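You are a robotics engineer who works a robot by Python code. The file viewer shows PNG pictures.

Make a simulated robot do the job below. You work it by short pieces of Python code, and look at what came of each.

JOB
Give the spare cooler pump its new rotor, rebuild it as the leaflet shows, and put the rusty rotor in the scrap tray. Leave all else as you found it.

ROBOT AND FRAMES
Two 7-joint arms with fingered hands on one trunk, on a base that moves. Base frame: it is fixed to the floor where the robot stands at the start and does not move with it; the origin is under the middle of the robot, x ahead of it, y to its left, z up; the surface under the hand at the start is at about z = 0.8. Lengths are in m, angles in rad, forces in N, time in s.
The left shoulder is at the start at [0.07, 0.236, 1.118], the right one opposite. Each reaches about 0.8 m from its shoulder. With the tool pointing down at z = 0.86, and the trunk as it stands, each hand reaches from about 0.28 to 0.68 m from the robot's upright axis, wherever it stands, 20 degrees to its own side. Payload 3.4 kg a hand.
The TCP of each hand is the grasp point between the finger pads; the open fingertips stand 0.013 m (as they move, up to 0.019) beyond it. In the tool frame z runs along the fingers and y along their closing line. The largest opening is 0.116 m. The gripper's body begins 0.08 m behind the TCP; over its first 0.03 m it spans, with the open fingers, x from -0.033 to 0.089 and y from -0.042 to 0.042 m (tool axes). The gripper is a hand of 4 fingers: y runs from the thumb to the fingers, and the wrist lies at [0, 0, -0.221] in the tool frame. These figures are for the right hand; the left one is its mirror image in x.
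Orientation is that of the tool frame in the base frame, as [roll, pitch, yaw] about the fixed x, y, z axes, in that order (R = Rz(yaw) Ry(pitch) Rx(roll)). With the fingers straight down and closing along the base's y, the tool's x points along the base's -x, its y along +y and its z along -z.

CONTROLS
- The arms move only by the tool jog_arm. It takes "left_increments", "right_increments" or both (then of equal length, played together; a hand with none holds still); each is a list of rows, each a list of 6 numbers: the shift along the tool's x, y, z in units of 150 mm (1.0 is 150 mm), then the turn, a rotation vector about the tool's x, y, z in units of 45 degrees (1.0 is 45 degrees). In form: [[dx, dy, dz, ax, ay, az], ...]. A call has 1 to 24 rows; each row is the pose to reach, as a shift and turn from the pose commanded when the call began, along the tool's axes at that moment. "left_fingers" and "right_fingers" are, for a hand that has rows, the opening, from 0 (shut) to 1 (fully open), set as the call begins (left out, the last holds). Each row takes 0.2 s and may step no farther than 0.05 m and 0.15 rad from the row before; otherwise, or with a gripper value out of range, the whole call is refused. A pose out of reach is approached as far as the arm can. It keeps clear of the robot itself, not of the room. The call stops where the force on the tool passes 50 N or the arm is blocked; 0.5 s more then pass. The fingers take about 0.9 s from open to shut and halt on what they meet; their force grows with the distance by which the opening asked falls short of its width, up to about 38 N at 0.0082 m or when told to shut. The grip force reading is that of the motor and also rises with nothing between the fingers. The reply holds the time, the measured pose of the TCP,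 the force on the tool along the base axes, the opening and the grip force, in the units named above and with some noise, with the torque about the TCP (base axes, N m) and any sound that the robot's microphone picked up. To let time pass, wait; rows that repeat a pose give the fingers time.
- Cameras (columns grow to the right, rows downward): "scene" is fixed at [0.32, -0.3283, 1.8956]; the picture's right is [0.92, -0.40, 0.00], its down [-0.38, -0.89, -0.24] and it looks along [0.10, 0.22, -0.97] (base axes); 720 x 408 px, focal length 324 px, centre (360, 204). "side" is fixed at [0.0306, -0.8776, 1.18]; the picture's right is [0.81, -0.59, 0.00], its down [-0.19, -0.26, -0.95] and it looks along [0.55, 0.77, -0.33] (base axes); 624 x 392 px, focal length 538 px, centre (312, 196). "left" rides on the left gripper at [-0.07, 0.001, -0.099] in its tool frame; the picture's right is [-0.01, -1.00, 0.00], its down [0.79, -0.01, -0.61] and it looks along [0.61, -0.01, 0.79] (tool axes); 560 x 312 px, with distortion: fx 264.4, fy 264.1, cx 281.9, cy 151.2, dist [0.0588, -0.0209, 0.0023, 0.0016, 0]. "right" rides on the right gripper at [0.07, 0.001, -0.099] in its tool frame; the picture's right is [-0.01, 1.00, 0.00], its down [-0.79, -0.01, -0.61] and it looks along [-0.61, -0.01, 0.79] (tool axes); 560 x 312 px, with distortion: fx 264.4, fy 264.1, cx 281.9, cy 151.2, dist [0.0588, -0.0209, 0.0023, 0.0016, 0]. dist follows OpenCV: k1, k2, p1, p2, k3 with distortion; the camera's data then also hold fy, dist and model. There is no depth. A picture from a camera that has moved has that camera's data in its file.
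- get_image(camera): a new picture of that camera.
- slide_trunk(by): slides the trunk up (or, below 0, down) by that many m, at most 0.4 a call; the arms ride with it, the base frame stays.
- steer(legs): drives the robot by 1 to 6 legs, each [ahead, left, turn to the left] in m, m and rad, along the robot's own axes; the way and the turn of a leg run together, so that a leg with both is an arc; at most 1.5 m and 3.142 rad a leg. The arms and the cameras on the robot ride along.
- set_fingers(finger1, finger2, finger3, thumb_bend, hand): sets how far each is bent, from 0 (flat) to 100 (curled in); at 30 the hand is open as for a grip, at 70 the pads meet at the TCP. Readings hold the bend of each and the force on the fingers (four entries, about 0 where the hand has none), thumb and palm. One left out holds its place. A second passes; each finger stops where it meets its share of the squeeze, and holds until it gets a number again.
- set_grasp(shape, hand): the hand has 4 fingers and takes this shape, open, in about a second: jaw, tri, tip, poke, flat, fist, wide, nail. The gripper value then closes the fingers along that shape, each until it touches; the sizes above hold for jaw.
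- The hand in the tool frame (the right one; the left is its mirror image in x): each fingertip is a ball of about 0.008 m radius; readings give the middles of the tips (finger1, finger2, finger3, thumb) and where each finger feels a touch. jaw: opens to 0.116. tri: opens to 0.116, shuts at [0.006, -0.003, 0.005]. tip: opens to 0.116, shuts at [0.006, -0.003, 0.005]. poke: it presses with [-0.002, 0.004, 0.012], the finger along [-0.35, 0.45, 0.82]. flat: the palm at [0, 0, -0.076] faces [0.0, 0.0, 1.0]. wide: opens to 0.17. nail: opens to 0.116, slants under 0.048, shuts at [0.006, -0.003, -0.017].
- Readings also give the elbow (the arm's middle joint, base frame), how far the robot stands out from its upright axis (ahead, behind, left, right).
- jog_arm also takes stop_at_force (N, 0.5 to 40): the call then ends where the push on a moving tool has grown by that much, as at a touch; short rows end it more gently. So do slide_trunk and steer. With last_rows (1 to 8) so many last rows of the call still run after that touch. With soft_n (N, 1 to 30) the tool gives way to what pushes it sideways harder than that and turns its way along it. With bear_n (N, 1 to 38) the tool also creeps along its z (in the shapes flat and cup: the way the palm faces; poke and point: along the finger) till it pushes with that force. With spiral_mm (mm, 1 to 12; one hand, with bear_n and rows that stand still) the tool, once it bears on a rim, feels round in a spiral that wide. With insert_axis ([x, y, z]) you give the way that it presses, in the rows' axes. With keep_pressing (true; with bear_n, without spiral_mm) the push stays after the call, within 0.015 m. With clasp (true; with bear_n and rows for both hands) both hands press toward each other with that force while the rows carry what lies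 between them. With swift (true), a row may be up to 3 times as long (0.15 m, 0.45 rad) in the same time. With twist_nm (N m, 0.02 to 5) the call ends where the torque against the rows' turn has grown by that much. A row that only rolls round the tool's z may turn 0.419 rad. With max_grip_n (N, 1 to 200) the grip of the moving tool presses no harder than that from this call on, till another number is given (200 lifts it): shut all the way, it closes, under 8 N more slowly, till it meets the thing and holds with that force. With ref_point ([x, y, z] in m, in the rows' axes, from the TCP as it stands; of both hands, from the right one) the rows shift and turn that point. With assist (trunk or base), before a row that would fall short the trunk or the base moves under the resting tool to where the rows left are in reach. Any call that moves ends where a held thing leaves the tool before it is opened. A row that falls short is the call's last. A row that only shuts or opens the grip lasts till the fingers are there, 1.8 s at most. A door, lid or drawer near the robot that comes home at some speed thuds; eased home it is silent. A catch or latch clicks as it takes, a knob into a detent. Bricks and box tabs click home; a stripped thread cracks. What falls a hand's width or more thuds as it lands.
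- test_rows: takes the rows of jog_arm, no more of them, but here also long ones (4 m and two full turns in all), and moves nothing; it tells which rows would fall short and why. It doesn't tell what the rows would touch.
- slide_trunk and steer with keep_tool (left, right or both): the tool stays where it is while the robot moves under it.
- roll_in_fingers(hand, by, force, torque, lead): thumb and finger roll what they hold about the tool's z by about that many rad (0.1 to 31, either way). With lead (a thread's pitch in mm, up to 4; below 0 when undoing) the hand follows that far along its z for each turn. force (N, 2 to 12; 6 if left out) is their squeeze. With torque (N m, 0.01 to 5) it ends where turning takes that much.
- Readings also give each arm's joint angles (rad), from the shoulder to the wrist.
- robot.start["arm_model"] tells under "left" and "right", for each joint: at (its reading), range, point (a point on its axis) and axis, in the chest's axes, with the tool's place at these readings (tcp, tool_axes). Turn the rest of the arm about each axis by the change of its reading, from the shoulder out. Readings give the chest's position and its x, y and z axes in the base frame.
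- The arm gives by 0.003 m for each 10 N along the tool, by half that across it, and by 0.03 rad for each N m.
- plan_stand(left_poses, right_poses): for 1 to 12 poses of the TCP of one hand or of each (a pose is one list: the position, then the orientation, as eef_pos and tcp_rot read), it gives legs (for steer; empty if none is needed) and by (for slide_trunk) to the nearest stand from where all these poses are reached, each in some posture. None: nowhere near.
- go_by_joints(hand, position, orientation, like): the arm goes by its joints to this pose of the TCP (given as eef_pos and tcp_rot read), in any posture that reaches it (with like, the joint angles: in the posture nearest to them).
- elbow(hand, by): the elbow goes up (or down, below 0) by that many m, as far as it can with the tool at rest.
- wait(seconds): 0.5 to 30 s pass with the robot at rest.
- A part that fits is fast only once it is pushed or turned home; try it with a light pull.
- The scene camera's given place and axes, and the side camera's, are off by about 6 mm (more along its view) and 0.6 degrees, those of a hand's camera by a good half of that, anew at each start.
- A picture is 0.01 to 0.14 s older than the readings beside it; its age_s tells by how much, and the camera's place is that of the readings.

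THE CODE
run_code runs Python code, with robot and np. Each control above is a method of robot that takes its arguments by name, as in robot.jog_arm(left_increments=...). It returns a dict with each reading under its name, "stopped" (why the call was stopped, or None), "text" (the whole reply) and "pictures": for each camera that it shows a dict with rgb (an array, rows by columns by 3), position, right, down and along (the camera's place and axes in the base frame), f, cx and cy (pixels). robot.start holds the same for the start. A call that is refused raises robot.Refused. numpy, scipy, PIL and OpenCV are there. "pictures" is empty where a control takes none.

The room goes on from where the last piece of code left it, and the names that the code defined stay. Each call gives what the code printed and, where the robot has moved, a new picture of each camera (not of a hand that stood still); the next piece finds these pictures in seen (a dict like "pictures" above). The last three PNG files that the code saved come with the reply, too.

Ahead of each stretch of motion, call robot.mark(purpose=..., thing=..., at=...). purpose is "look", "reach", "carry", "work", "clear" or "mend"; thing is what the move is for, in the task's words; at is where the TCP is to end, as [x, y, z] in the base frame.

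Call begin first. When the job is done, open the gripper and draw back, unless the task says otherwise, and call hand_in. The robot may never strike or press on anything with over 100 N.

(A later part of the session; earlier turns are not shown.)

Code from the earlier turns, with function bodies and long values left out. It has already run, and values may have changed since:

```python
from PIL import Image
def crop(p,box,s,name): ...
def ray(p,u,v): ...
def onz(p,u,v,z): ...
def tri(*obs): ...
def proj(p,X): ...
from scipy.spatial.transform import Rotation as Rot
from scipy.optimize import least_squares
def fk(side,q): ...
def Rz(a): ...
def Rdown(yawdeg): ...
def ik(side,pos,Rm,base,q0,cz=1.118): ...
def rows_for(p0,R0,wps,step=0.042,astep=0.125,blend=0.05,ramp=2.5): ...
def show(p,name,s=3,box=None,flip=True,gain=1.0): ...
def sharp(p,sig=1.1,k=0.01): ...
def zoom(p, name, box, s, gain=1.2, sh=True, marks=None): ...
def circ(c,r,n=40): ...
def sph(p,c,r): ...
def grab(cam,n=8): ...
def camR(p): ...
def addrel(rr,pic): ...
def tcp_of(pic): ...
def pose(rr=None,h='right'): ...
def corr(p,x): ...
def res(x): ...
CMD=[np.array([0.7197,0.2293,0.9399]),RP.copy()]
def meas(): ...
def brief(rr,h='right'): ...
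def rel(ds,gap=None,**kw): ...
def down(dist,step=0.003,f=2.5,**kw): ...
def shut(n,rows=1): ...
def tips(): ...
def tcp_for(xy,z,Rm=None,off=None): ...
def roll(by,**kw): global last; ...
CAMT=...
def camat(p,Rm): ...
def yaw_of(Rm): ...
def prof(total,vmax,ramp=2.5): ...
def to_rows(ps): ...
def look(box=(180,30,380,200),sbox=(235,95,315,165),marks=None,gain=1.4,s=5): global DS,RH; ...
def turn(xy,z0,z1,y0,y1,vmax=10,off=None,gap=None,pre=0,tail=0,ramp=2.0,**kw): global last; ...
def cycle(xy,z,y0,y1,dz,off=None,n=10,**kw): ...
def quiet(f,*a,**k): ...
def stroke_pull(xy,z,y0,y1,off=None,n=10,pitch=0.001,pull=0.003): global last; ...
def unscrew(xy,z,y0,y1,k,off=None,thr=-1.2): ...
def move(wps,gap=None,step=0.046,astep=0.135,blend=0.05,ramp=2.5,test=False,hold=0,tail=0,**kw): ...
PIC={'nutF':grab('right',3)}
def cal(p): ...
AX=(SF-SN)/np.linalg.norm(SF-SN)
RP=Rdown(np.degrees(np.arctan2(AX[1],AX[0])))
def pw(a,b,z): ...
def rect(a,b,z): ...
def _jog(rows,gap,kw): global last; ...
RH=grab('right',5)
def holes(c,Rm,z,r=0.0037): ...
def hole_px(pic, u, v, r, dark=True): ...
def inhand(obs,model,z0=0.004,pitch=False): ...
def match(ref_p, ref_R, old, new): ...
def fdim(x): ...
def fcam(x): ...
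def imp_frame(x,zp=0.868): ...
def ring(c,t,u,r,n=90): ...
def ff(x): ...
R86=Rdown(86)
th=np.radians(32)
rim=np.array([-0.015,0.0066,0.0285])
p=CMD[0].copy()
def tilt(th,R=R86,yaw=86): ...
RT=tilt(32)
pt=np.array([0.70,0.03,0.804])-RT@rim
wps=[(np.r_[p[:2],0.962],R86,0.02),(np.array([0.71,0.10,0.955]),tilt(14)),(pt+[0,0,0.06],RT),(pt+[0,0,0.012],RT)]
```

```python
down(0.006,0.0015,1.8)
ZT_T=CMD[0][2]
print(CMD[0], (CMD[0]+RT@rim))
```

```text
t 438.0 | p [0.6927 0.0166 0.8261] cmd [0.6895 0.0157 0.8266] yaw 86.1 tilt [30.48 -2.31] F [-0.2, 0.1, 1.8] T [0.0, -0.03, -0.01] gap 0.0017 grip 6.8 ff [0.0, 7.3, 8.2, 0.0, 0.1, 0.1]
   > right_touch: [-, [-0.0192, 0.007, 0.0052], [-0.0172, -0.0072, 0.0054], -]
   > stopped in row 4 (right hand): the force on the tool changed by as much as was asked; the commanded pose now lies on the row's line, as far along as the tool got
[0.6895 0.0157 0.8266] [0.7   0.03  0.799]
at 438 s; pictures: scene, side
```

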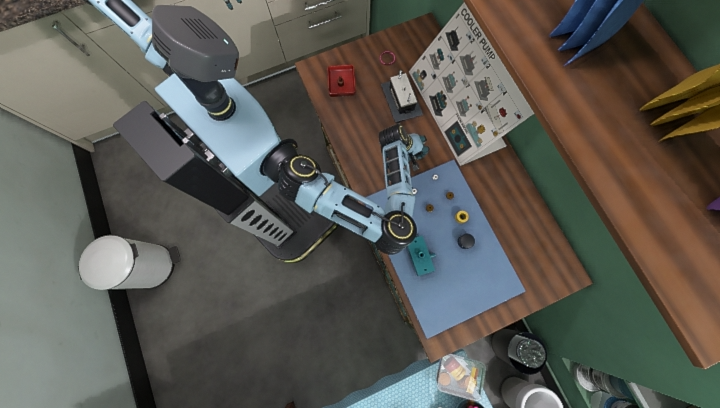

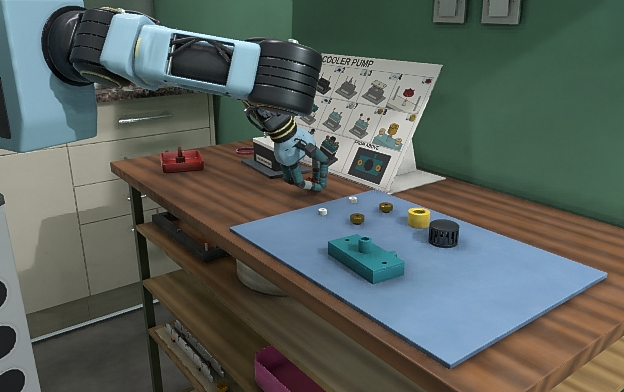

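```python
robot.mark(purpose='mend',thing='red impeller',at=[0.68,0.012,0.86])
dv=np.array([-0.82,0.057,0.57])
rel([(0,0,0.0005),(0,0,0.001)]+[dv*s_+[0,0,0.001] for s_ in (0.004,0.009,0.015,0.022,0.030,0.040)],gap=0.030)
move([(np.array([0.680,0.012,0.865]),R86)],gap=0.05)
q=look(box=(200,40,365,200),s=5,gain=1.4,sbox=(280,130,350,200))
```

```text
t 440.7 | p [0.6583 0.0194 0.8493] cmd [0.6567 0.018  0.8504] yaw 86.1 tilt [30.43 -2.36] F [0.8, 0.1, 0.6] T [-0.02, 0.02, 0.01] gap 0.0307 grip 0.1 ff [0.0, 0.0, 0.0, 0.0, 0.0, 0.0]
t 442.4 | p [0.6822 0.0122 0.8634] cmd [0.68  0.012 0.865] yaw 86.3 tilt [ 0.12 -0.54] F [-0.3, -0.6, 0.4] T [-0.01, -0.03, 0.01] gap 0.0501 grip 0.2 ff [0.0, 0.0, 0.0, 0.0, 0.1, 0.0]
at 442 s; pictures: scene, right, side, a.png, b.png
```

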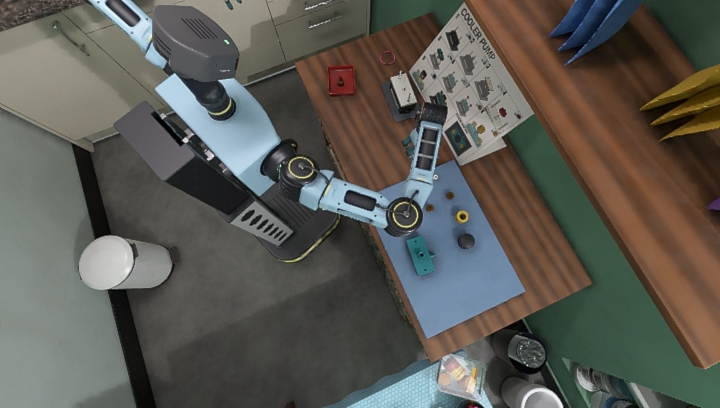

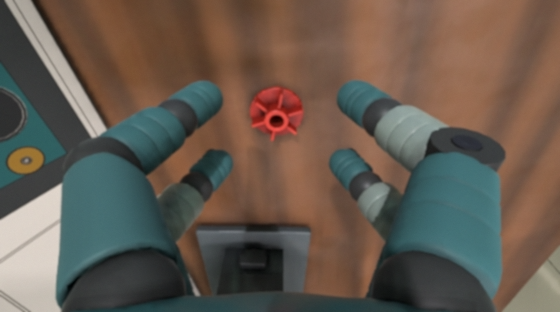

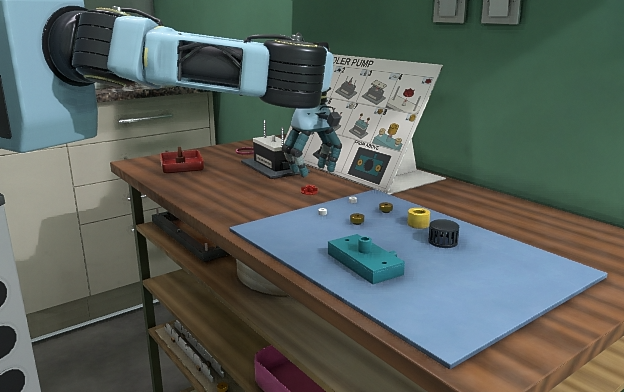

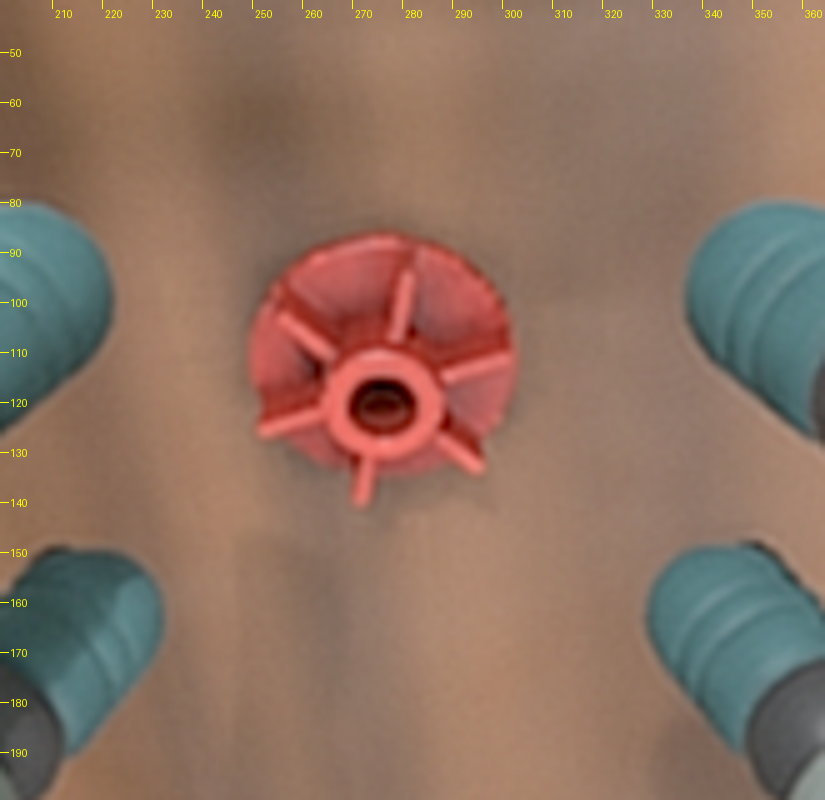

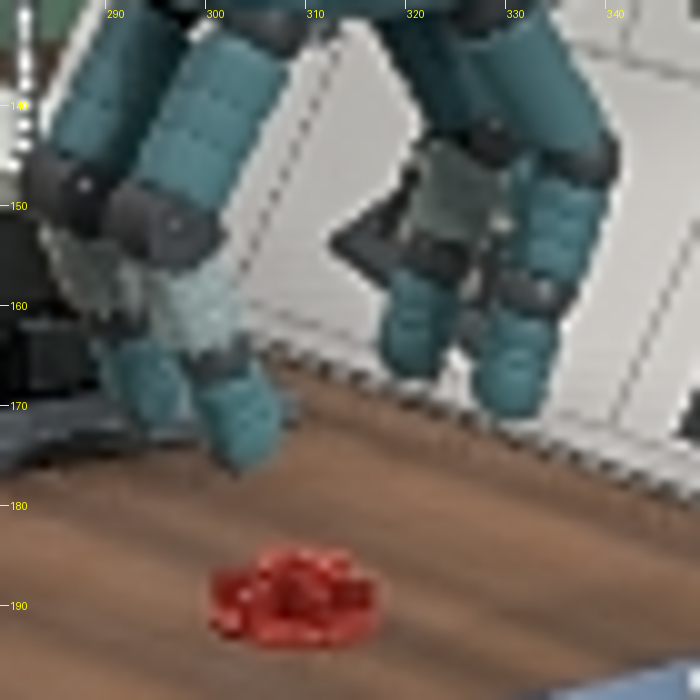

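```python
V=[(281.3,93.7),(301.5,110.8),(296,133),(271.5,140.5),(251.3,125.8),(255.5,102.3)]
def fv(x):
    c0=np.array([x[0],x[1],x[3]]);r=list(2*(proj(q,c0+[0,0,0.0132])-[276,120.2]))
    for i,v in enumerate(V):
        a=x[2]-i*np.pi/3;r+=list(proj(q,c0+[0.018*np.cos(a),0.018*np.sin(a),0.011])-v)
    return r
P=np.array([onz(q,*v,0.811) for v in V]);ci=P.mean(0);print(ci,np.degrees(np.arctan2(*(P-ci)[:,1::-1].T)),np.linalg.norm(P-ci,axis=1))
s=least_squares(fv,[ci[0],ci[1],np.arctan2(*(P-ci)[0,1::-1]),0.8],x_scale=[1e-3,1e-3,.05,1e-3]);print(s.x,np.degrees(s.x[2]),s.fun.round(1))
print(onz(q,276,120.2,0.8132),onz(q,276,120.2,0.8147))
```

```text
[0.684  0.0317 0.811 ] [-105.2336 -165.4653  134.9583   74.4892   14.2191  -46.7202] [0.0182 0.0176 0.018  0.0184 0.018  0.0177]
[ 0.6841  0.032  -1.8438  0.7994] -105.64403596596256 [ 0.2 -0.1  0.1  0.4  0.5 -0.1 -0.3  0.2 -0.  -0.5  0.   0.  -0.6  0.2]
[0.6841 0.0317 0.8132] [0.684  0.0308 0.8147]
at 442 s; pictures: none, as the robot has not moved
```

```python
R14=Rdown(14.4);ci=np.array([0.6841,0.0315])
robot.mark(purpose='mend',thing='red impeller',at=tcp_for(ci,0.819,R14).round(4).tolist())
move([(tcp_for(ci,0.852,Rdown(25)),Rdown(25),0.01),(tcp_for(ci,0.834,R14),R14)],gap=0.042,astep=0.14)
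q=look(box=(220,20,345,140),s=7,gain=1.4,sbox=(280,150,350,210),marks=[[np.r_[ci,0.8132]],circ(np.r_[ci,0.803],0.018)]+[[np.r_[ci,0.811]+0.018*np.array([np.cos(a),np.sin(a),0])] for a in np.radians(14.4+60*np.arange(6))])
```

```text
t 445.2 | p [0.7051 0.0358 0.8319] cmd [0.7025 0.0362 0.834 ] yaw 14.7 tilt [ 0.18 -0.07] F [0.1, -0.9, -0.7] T [0.0, -0.06, 0.0] gap 0.0417 grip 0.0 ff [0.0, 0.0, 0.0, 0.1, 0.1, 0.0]
at 445 s; pictures: scene, right, side, a.png, b.png
```

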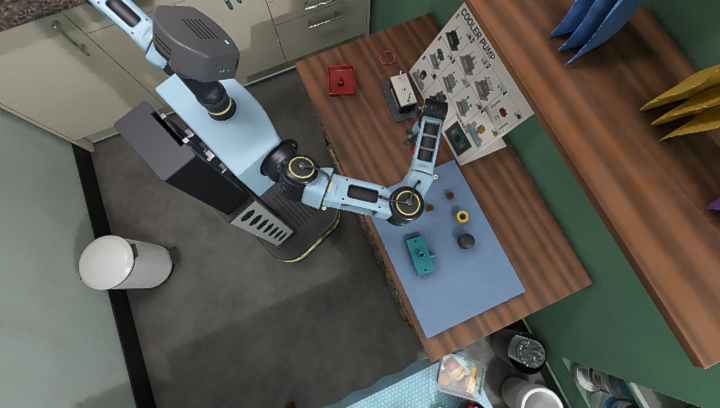

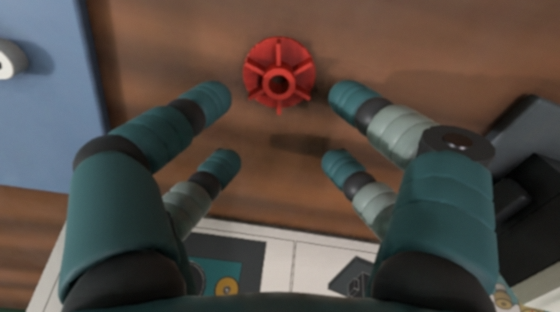

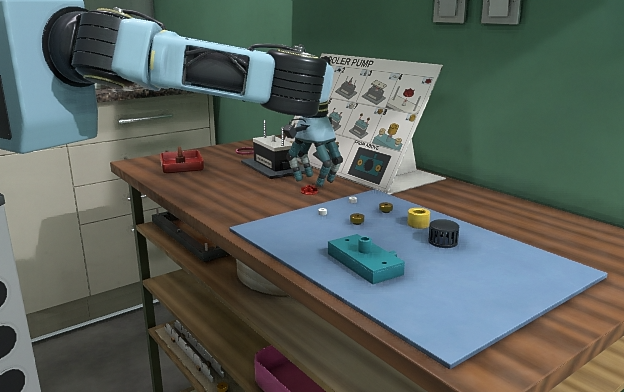

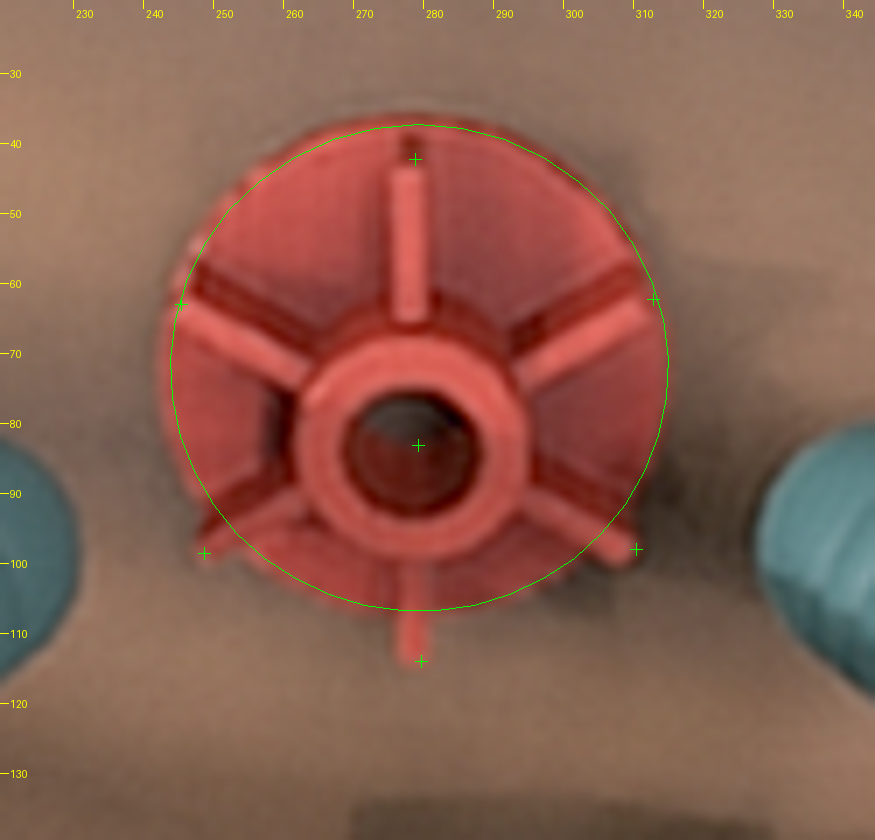

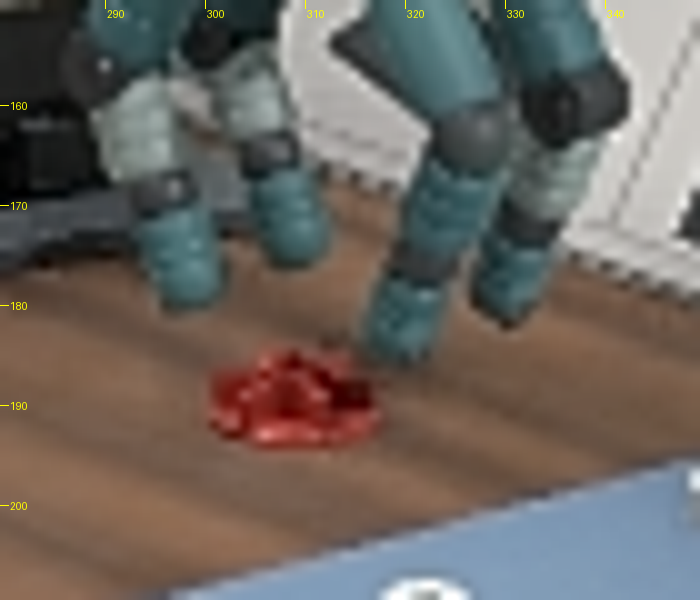

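```python
rel([(0.0001,-0.0005,-0.006),(0.0001,-0.0005,-0.011)])
down(0.012,0.002,2.0)
zt=CMD[0][2];print('touch',zt)
```

```text
t 446.0 | p [0.705  0.0359 0.8224] cmd [0.7026 0.0357 0.823 ] yaw 14.7 tilt [ 0.24 -0.17] F [0.3, -0.9, 1.2] T [0.01, -0.04, 0.0] gap 0.0417 grip 0.1 ff [0.0, 0.0, 0.1, 0.1, 0.0, 0.1]
t 447.7 | p [0.7045 0.0359 0.8136] cmd [0.7026 0.0357 0.8141] yaw 14.8 tilt [ 0.21 -0.07] F [-0.1, 0.1, 1.1] T [0.05, 0.06, -0.01] gap 0.0417 grip 0.1 ff [1.1, 0.0, 0.0, 0.0, 0.0, 0.0]
   > right_touch: [[0.0196, 0.0318, 0.0142], -, -, -]
   > stopped in row 6 (right hand): the force on the tool changed by as much as was asked; the commanded pose now lies on the row's line, as far along as the tool got
touch 0.8140545271173167
at 448 s; pictures: scene, right, side
```

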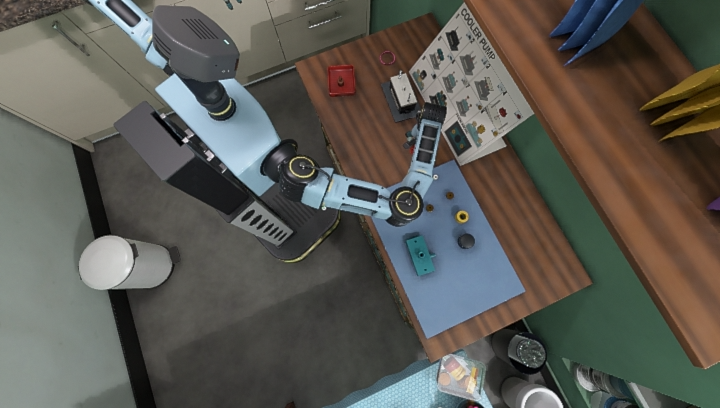

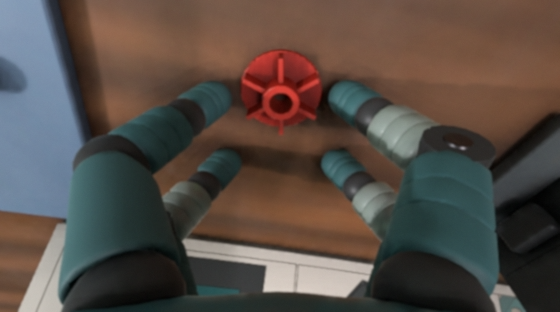

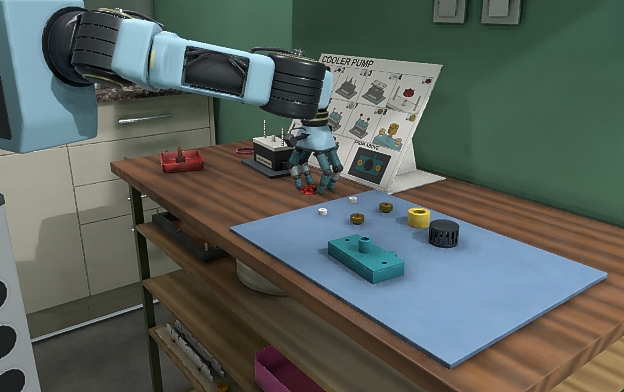

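```python
rel([(0,0,0.004)])
shut(6)
print(tips())
q=look(box=(220,40,345,160),s=7,gain=1.4,sbox=(280,150,350,210))
```

```text
t 448.3 | p [0.7043 0.0359 0.817 ] cmd [0.7026 0.0357 0.8181] yaw 14.7 tilt [ 0.13 -0.2 ] F [0.3, -0.3, 0.0] T [0.03, 0.01, 0.01] gap 0.0417 grip 0.1 ff [0.0, 0.0, 0.0, 0.1, 0.0, 0.0]
t 449.9 | p [0.705  0.0362 0.8188] cmd [0.7026 0.0357 0.8181] yaw 14.7 tilt [ 0.18 -0.13] F [-1.0, 1.0, 1.7] T [-0.01, 0.07, 0.0] gap 0.0038 grip 3.8 ff [4.3, 0.1, 0.0, 0.0, 2.8, 0.0]
   > right_mean force: [0.02, 0.02, 0.8]
   > right_touch: [[0.0183, 0.0129, 0.0083], -, -, [0.0193, -0.012, 0.0074]]
[[ 0.0193  0.0144  0.0063]
 [-0.0192  0.008   0.0054]
 [-0.0191 -0.0054  0.0053]
 [ 0.0185 -0.0156  0.0064]]
at 450 s; pictures: scene, right, side, a.png, b.png
```

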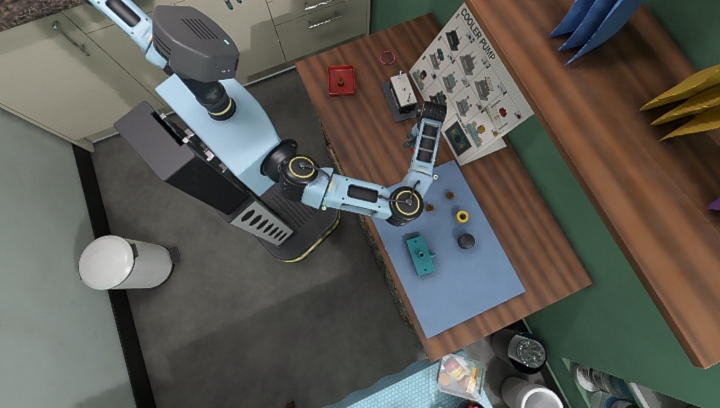

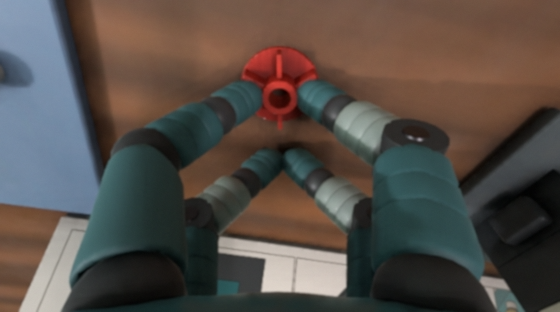

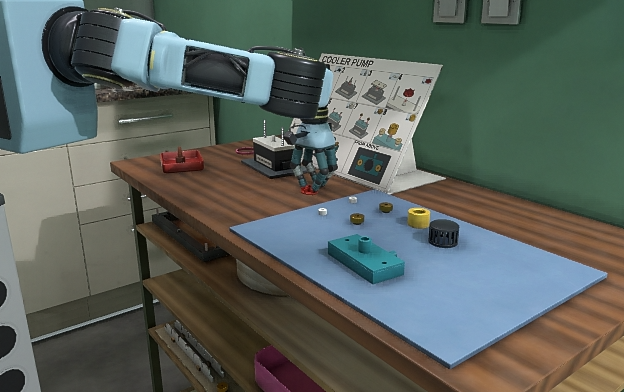

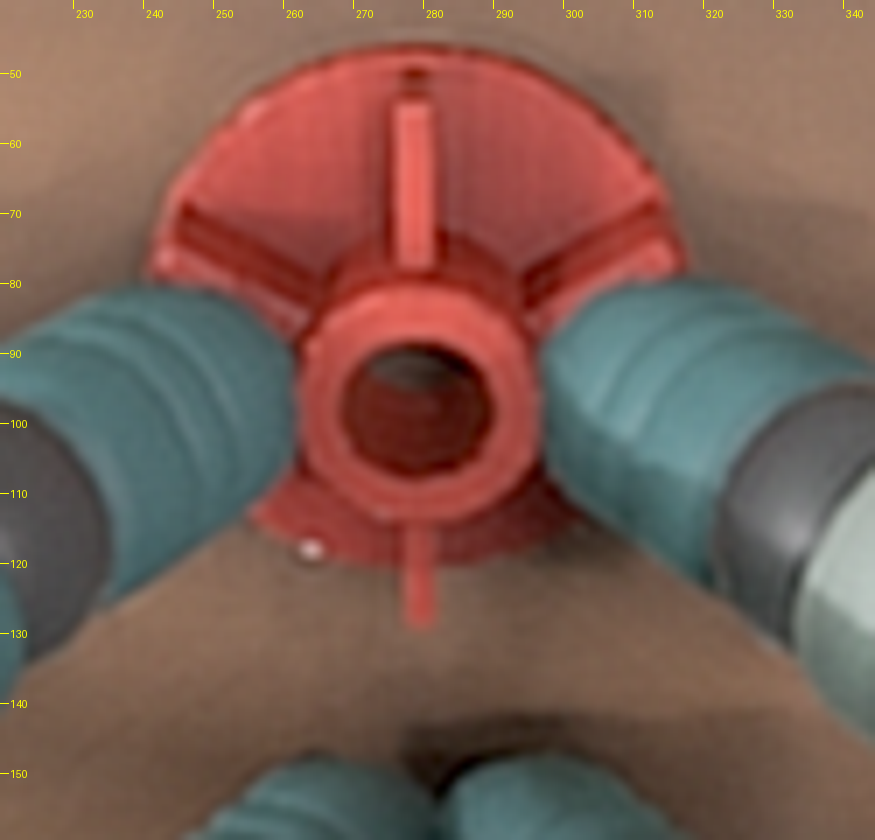

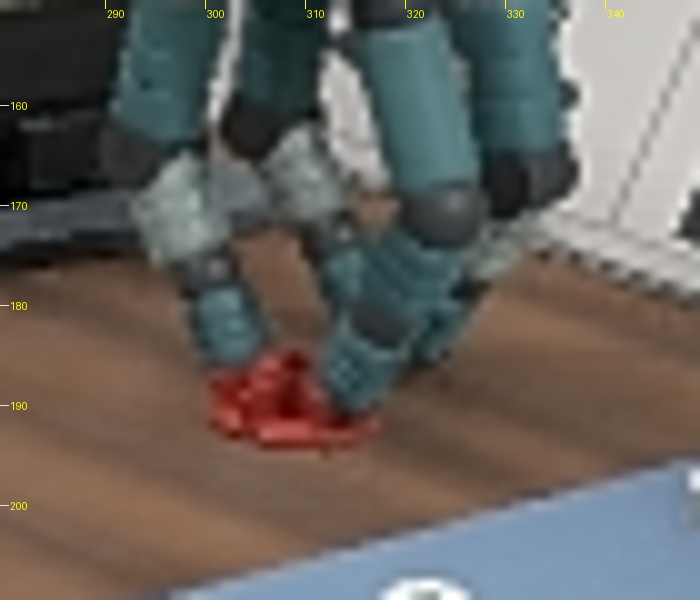

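```python
IH0=dict(RH)
robot.mark(purpose='carry',thing='red impeller',at=tcp_for((0.7257,0.2379),0.889,Rdown(17)).round(4).tolist())
rel([(0,0,0.003),(0,0,0.010),(0,0,0.02)])
print(tips())
q=look(box=(220,40,345,160),s=7,gain=1.4,sbox=(280,150,350,210))
```

```text
t 451.0 | p [0.7049 0.0377 0.8382] cmd [0.7026 0.0357 0.8381] yaw 14.9 tilt [ 0.33 -0.18] F [0.4, -0.1, 0.1] T [-0.03, -0.01, 0.01] gap 0.0041 grip 5.9 ff [8.3, 0.1, 0.0, 0.1, 8.3, 0.0]
   > right_touch: [[0.0189, 0.0101, 0.0066], -, -, [0.019, -0.0089, 0.0063]]
[[ 0.0193  0.0144  0.0063]
 [-0.0189  0.007   0.0041]
 [-0.019  -0.0054  0.0032]
 [ 0.0192 -0.0124  0.0051]]
at 451 s; pictures: scene, right, side, a.png, b.png
```

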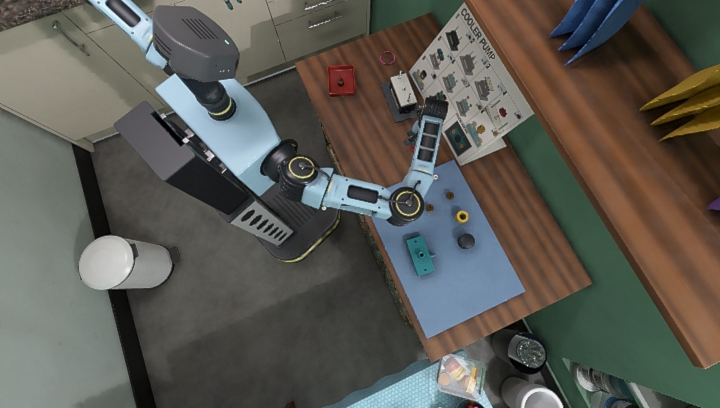

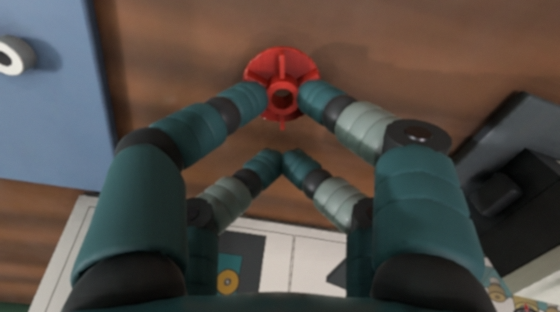

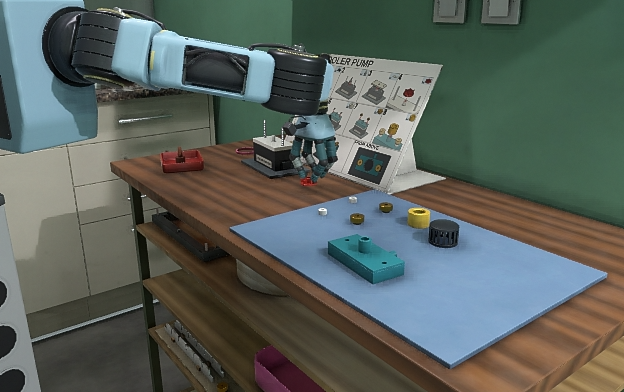

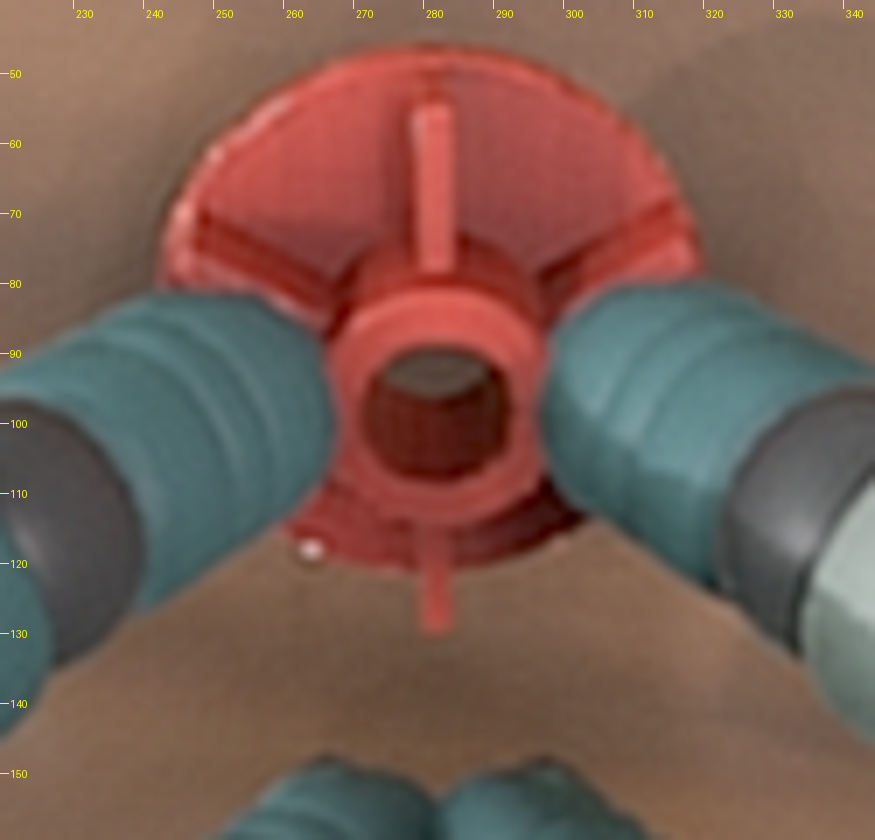

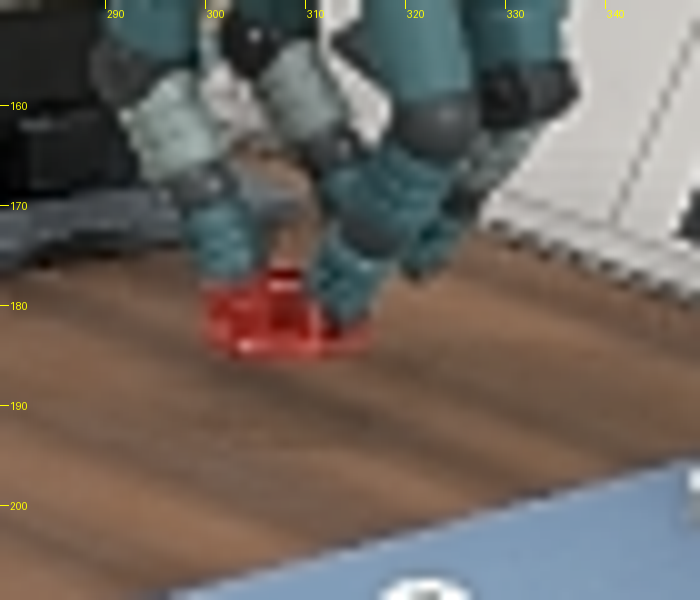

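```python
h=onz(CAMT,281.9,98.3,0.0053);print(h)
R17=Rdown(16);IOFF=np.r_[h[:2],0];SH=np.array([0.7257,0.2379])
p=CMD[0].copy()
move([(np.r_[p[:2]+[0.005,0.02],0.945],R14),(tcp_for(SH,0.955,R17,IOFF),R17,0.02),(tcp_for(SH,0.916,R17,IOFF),R17)])
SN2=np.array([0.7215,0.1901]);SF2=np.array([0.7308,0.2854])
mk=[[np.r_[SN2,0.912]],[np.r_[SF2,0.912]],circ(np.r_[SN2,0.868],0.0035),circ(np.r_[SF2,0.868],0.0035),circ(np.r_[SH,0.868],0.0065),circ(np.r_[SH,0.884],0.0032)]
q=look(box=(150,0,420,140),s=5,gain=1.4,marks=mk)
```

```text
[0.0187 0.0012 0.0053]
t 454.0 | p [0.7451 0.2428 0.9143] cmd [0.744  0.2419 0.916 ] yaw 16.2 tilt [ 0.3  -0.32] F [-0.4, 0.4, -0.8] T [0.01, 0.02, 0.04] gap 0.0041 grip 5.7 ff [8.6, 0.0, 0.0, 0.1, 8.5, 0.1]
   > right_touch: [[0.0188, 0.0094, 0.0061], -, -, [0.0182, -0.0079, 0.0062]]
at 454 s; pictures: scene, right, side, a.png, b.png
```

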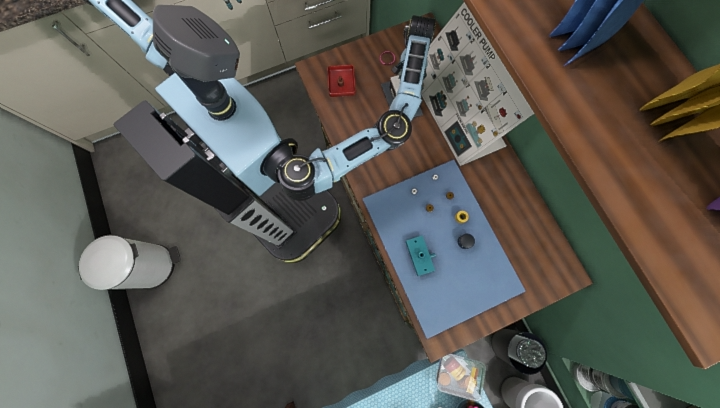

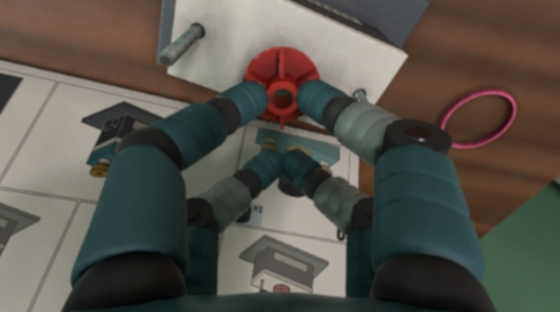

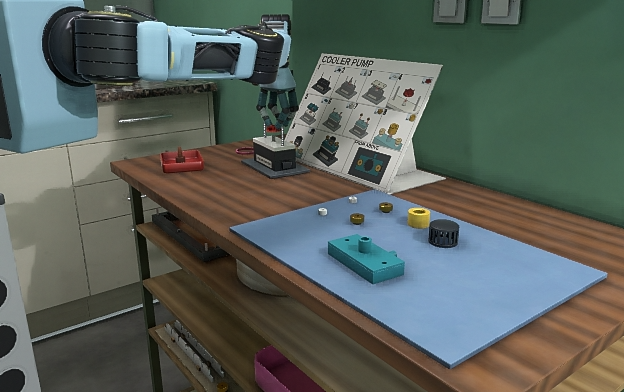

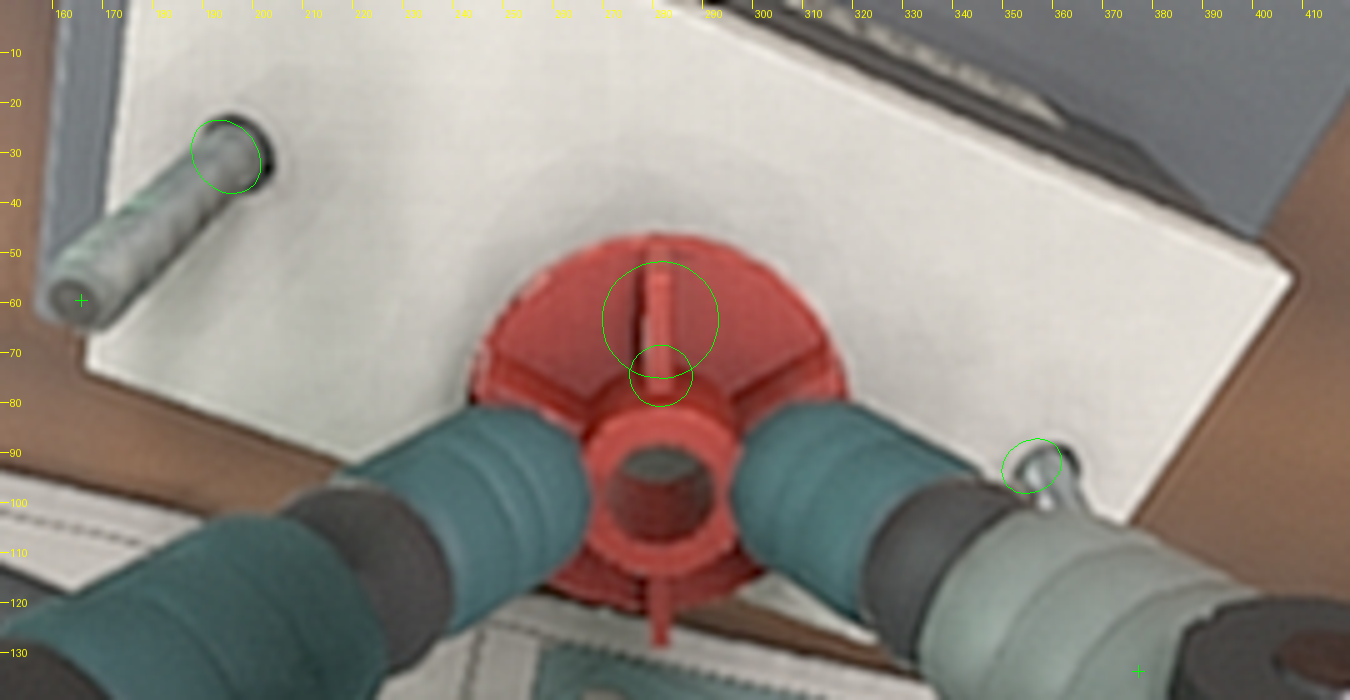

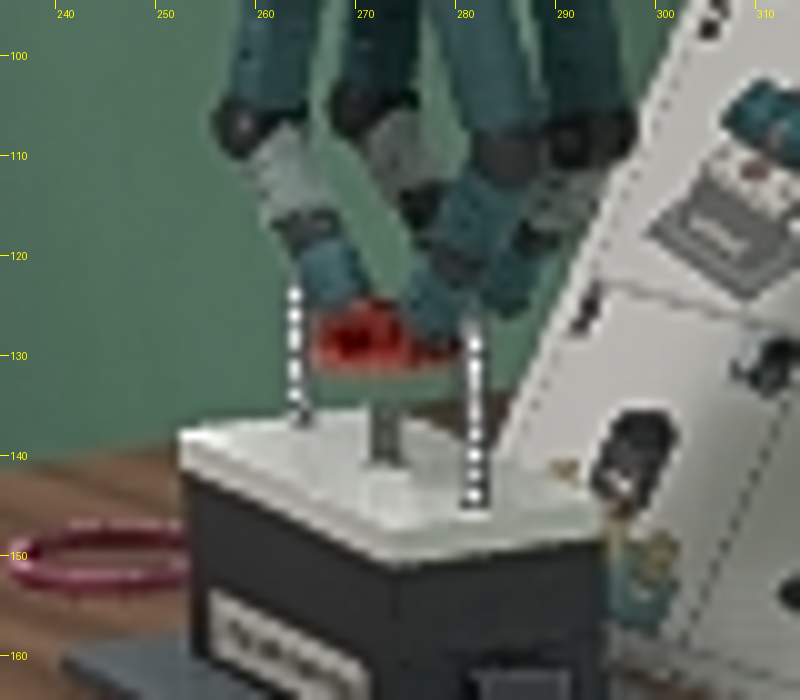

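```python
s=0.0010*R17[:,1]
rel([s+[0,0,-0.004],s+[0,0,-0.009]])
down(0.021,0.002,2.0)
q=look(box=(150,0,420,140),s=5,gain=1.4,marks=mk)
```

```text
t 454.7 | p [0.7461 0.2434 0.9051] cmd [0.7438 0.2429 0.907 ] yaw 16.2 tilt [ 0.23 -0.36] F [0.4, 0.2, -0.4] T [0.0, 0.03, 0.01] gap 0.0041 grip 6.0 ff [8.6, 0.1, 0.0, 0.0, 8.5, 0.0]
   > right_touch: [[0.0188, 0.0108, 0.0059], -, -, [0.019, -0.0087, 0.006]]
t 457.5 | p [0.7448 0.2428 0.8886] cmd [0.7438 0.2429 0.8891] yaw 16.2 tilt [ 0.19 -0.35] F [0.3, 0.0, -0.6] T [0.02, -0.01, 0.02] gap 0.0042 grip 6.2 ff [9.4, 0.0, 0.0, 0.0, 9.2, 0.1]
   > right_touch: [[0.0188, 0.0085, 0.0054], -, -, [0.0192, -0.0081, 0.0059]]
   > stopped in row 11 (right hand): the force on the tool changed by as much as was asked; the commanded pose now lies on the row's line, as far along as the tool got
at 457 s; pictures: scene, right, side, a.png, b.png
```

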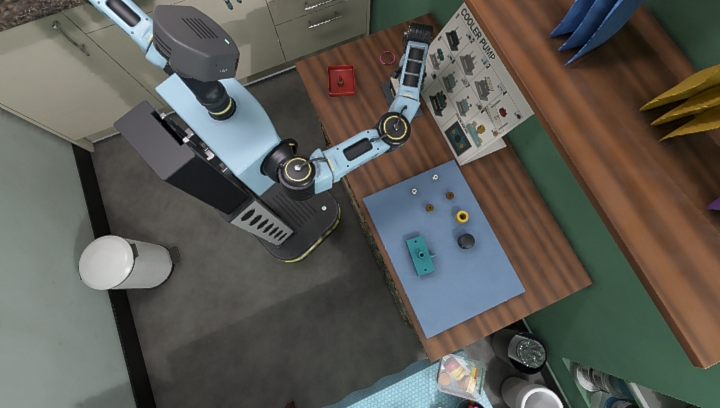

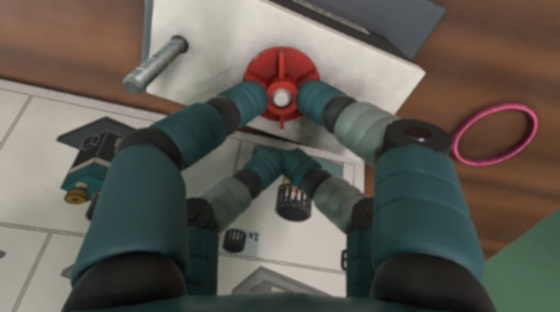

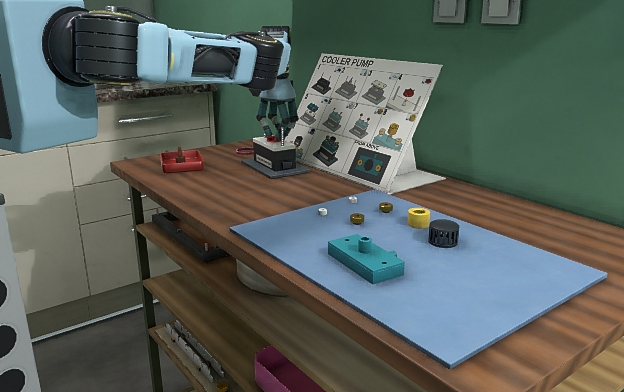

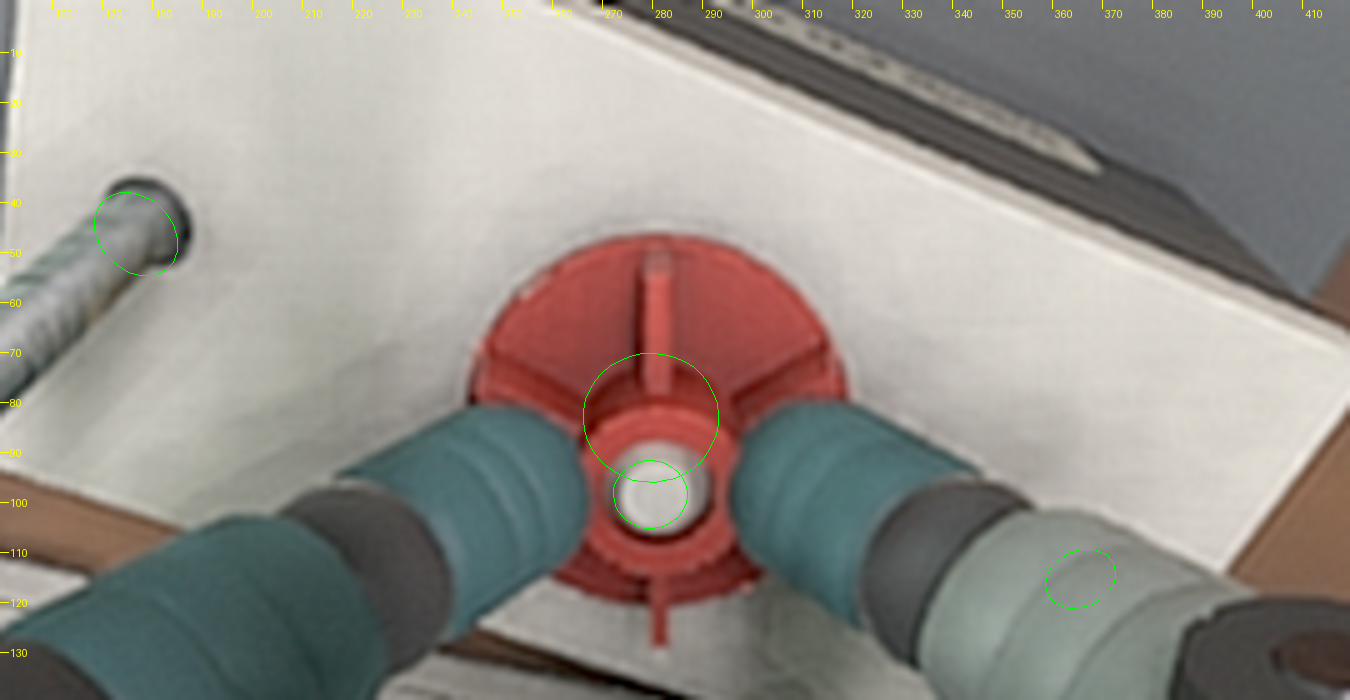

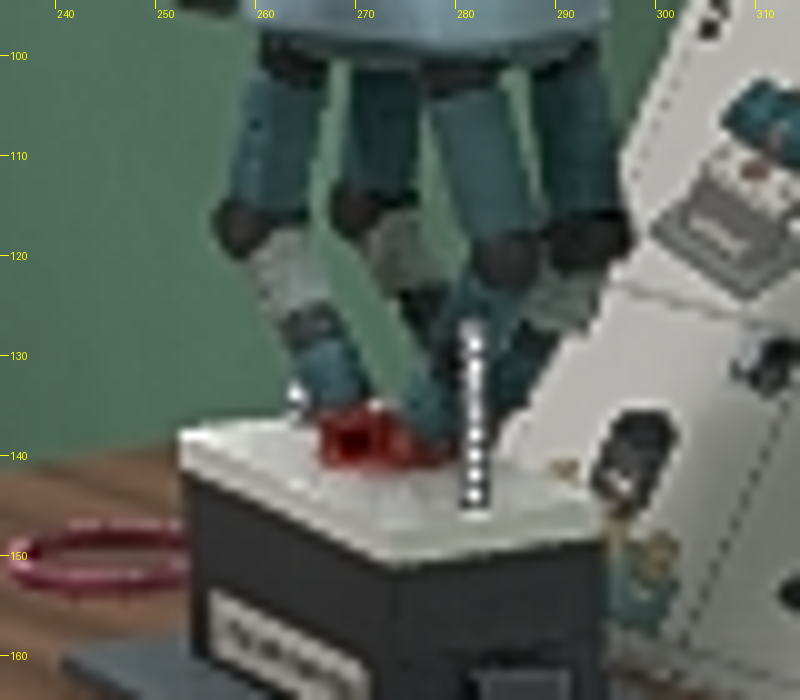

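```python
robot.mark(purpose='clear',thing='red impeller',at=[0.7438,0.2429,0.945])
p=CMD[0].copy()
move([(np.r_[p[:2],0.945],R17)],gap=0.026,hold=2)
IA=grab('right',4);qa=camat(*CMD);qa['rgb']=IA['rgb']
robot.mark(purpose='reach',thing='teal cover',at=[0.535,-0.33,0.824])
move([(np.array([0.69,0.08,0.955]),Rdown(35)),(np.array([0.535,-0.33,0.93]),RP),(np.array([0.535,-0.33,0.868]),RP)],gap=0.077,step=0.06,swift=True)
cc=np.array([0.535,-0.33])+0.012*AX
q=look(box=(200,0,365,220),s=5,marks=[[np.r_[cc-0.048*AX,0.829]],[np.r_[cc+0.048*AX,0.829]],[np.r_[cc,0.849]]])
zoom(qa,'t.png',(225,0,345,120),5);a=Image.open('t.png').copy();zoom(PIC['imp_above'],'t.png',(225,55,345,175),5);b=Image.open('t.png').copy()
W=Image.new('RGB',(1200,600));W.paste(a,(0,0));W.paste(b,(600,0));W.save('c.png')
import os;os.remove('t.png')
```

```text
t 459.7 | p [0.7456 0.2447 0.945 ] cmd [0.7438 0.2429 0.945 ] yaw 16.2 tilt [ 0.26 -0.35] F [-0.5, 0.3, 0.0] T [-0.01, -0.03, 0.0] gap 0.0265 grip 0.1 ff [0.0, 0.1, 0.0, 0.0, 0.0, 0.0]
t 463.6 | p [ 0.5391 -0.3283  0.8707] cmd [ 0.535 -0.33   0.868] yaw 84.4 tilt [ 0.17 -0.15] F [-0.9, -0.4, 0.0] T [0.0, 0.01, 0.02] gap 0.0769 grip 0.0 ff [0.0, 0.0, 0.0, 0.1, 0.0, 0.0]
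at 464 s; pictures: scene, right, side, a.png, b.png, c.png
```

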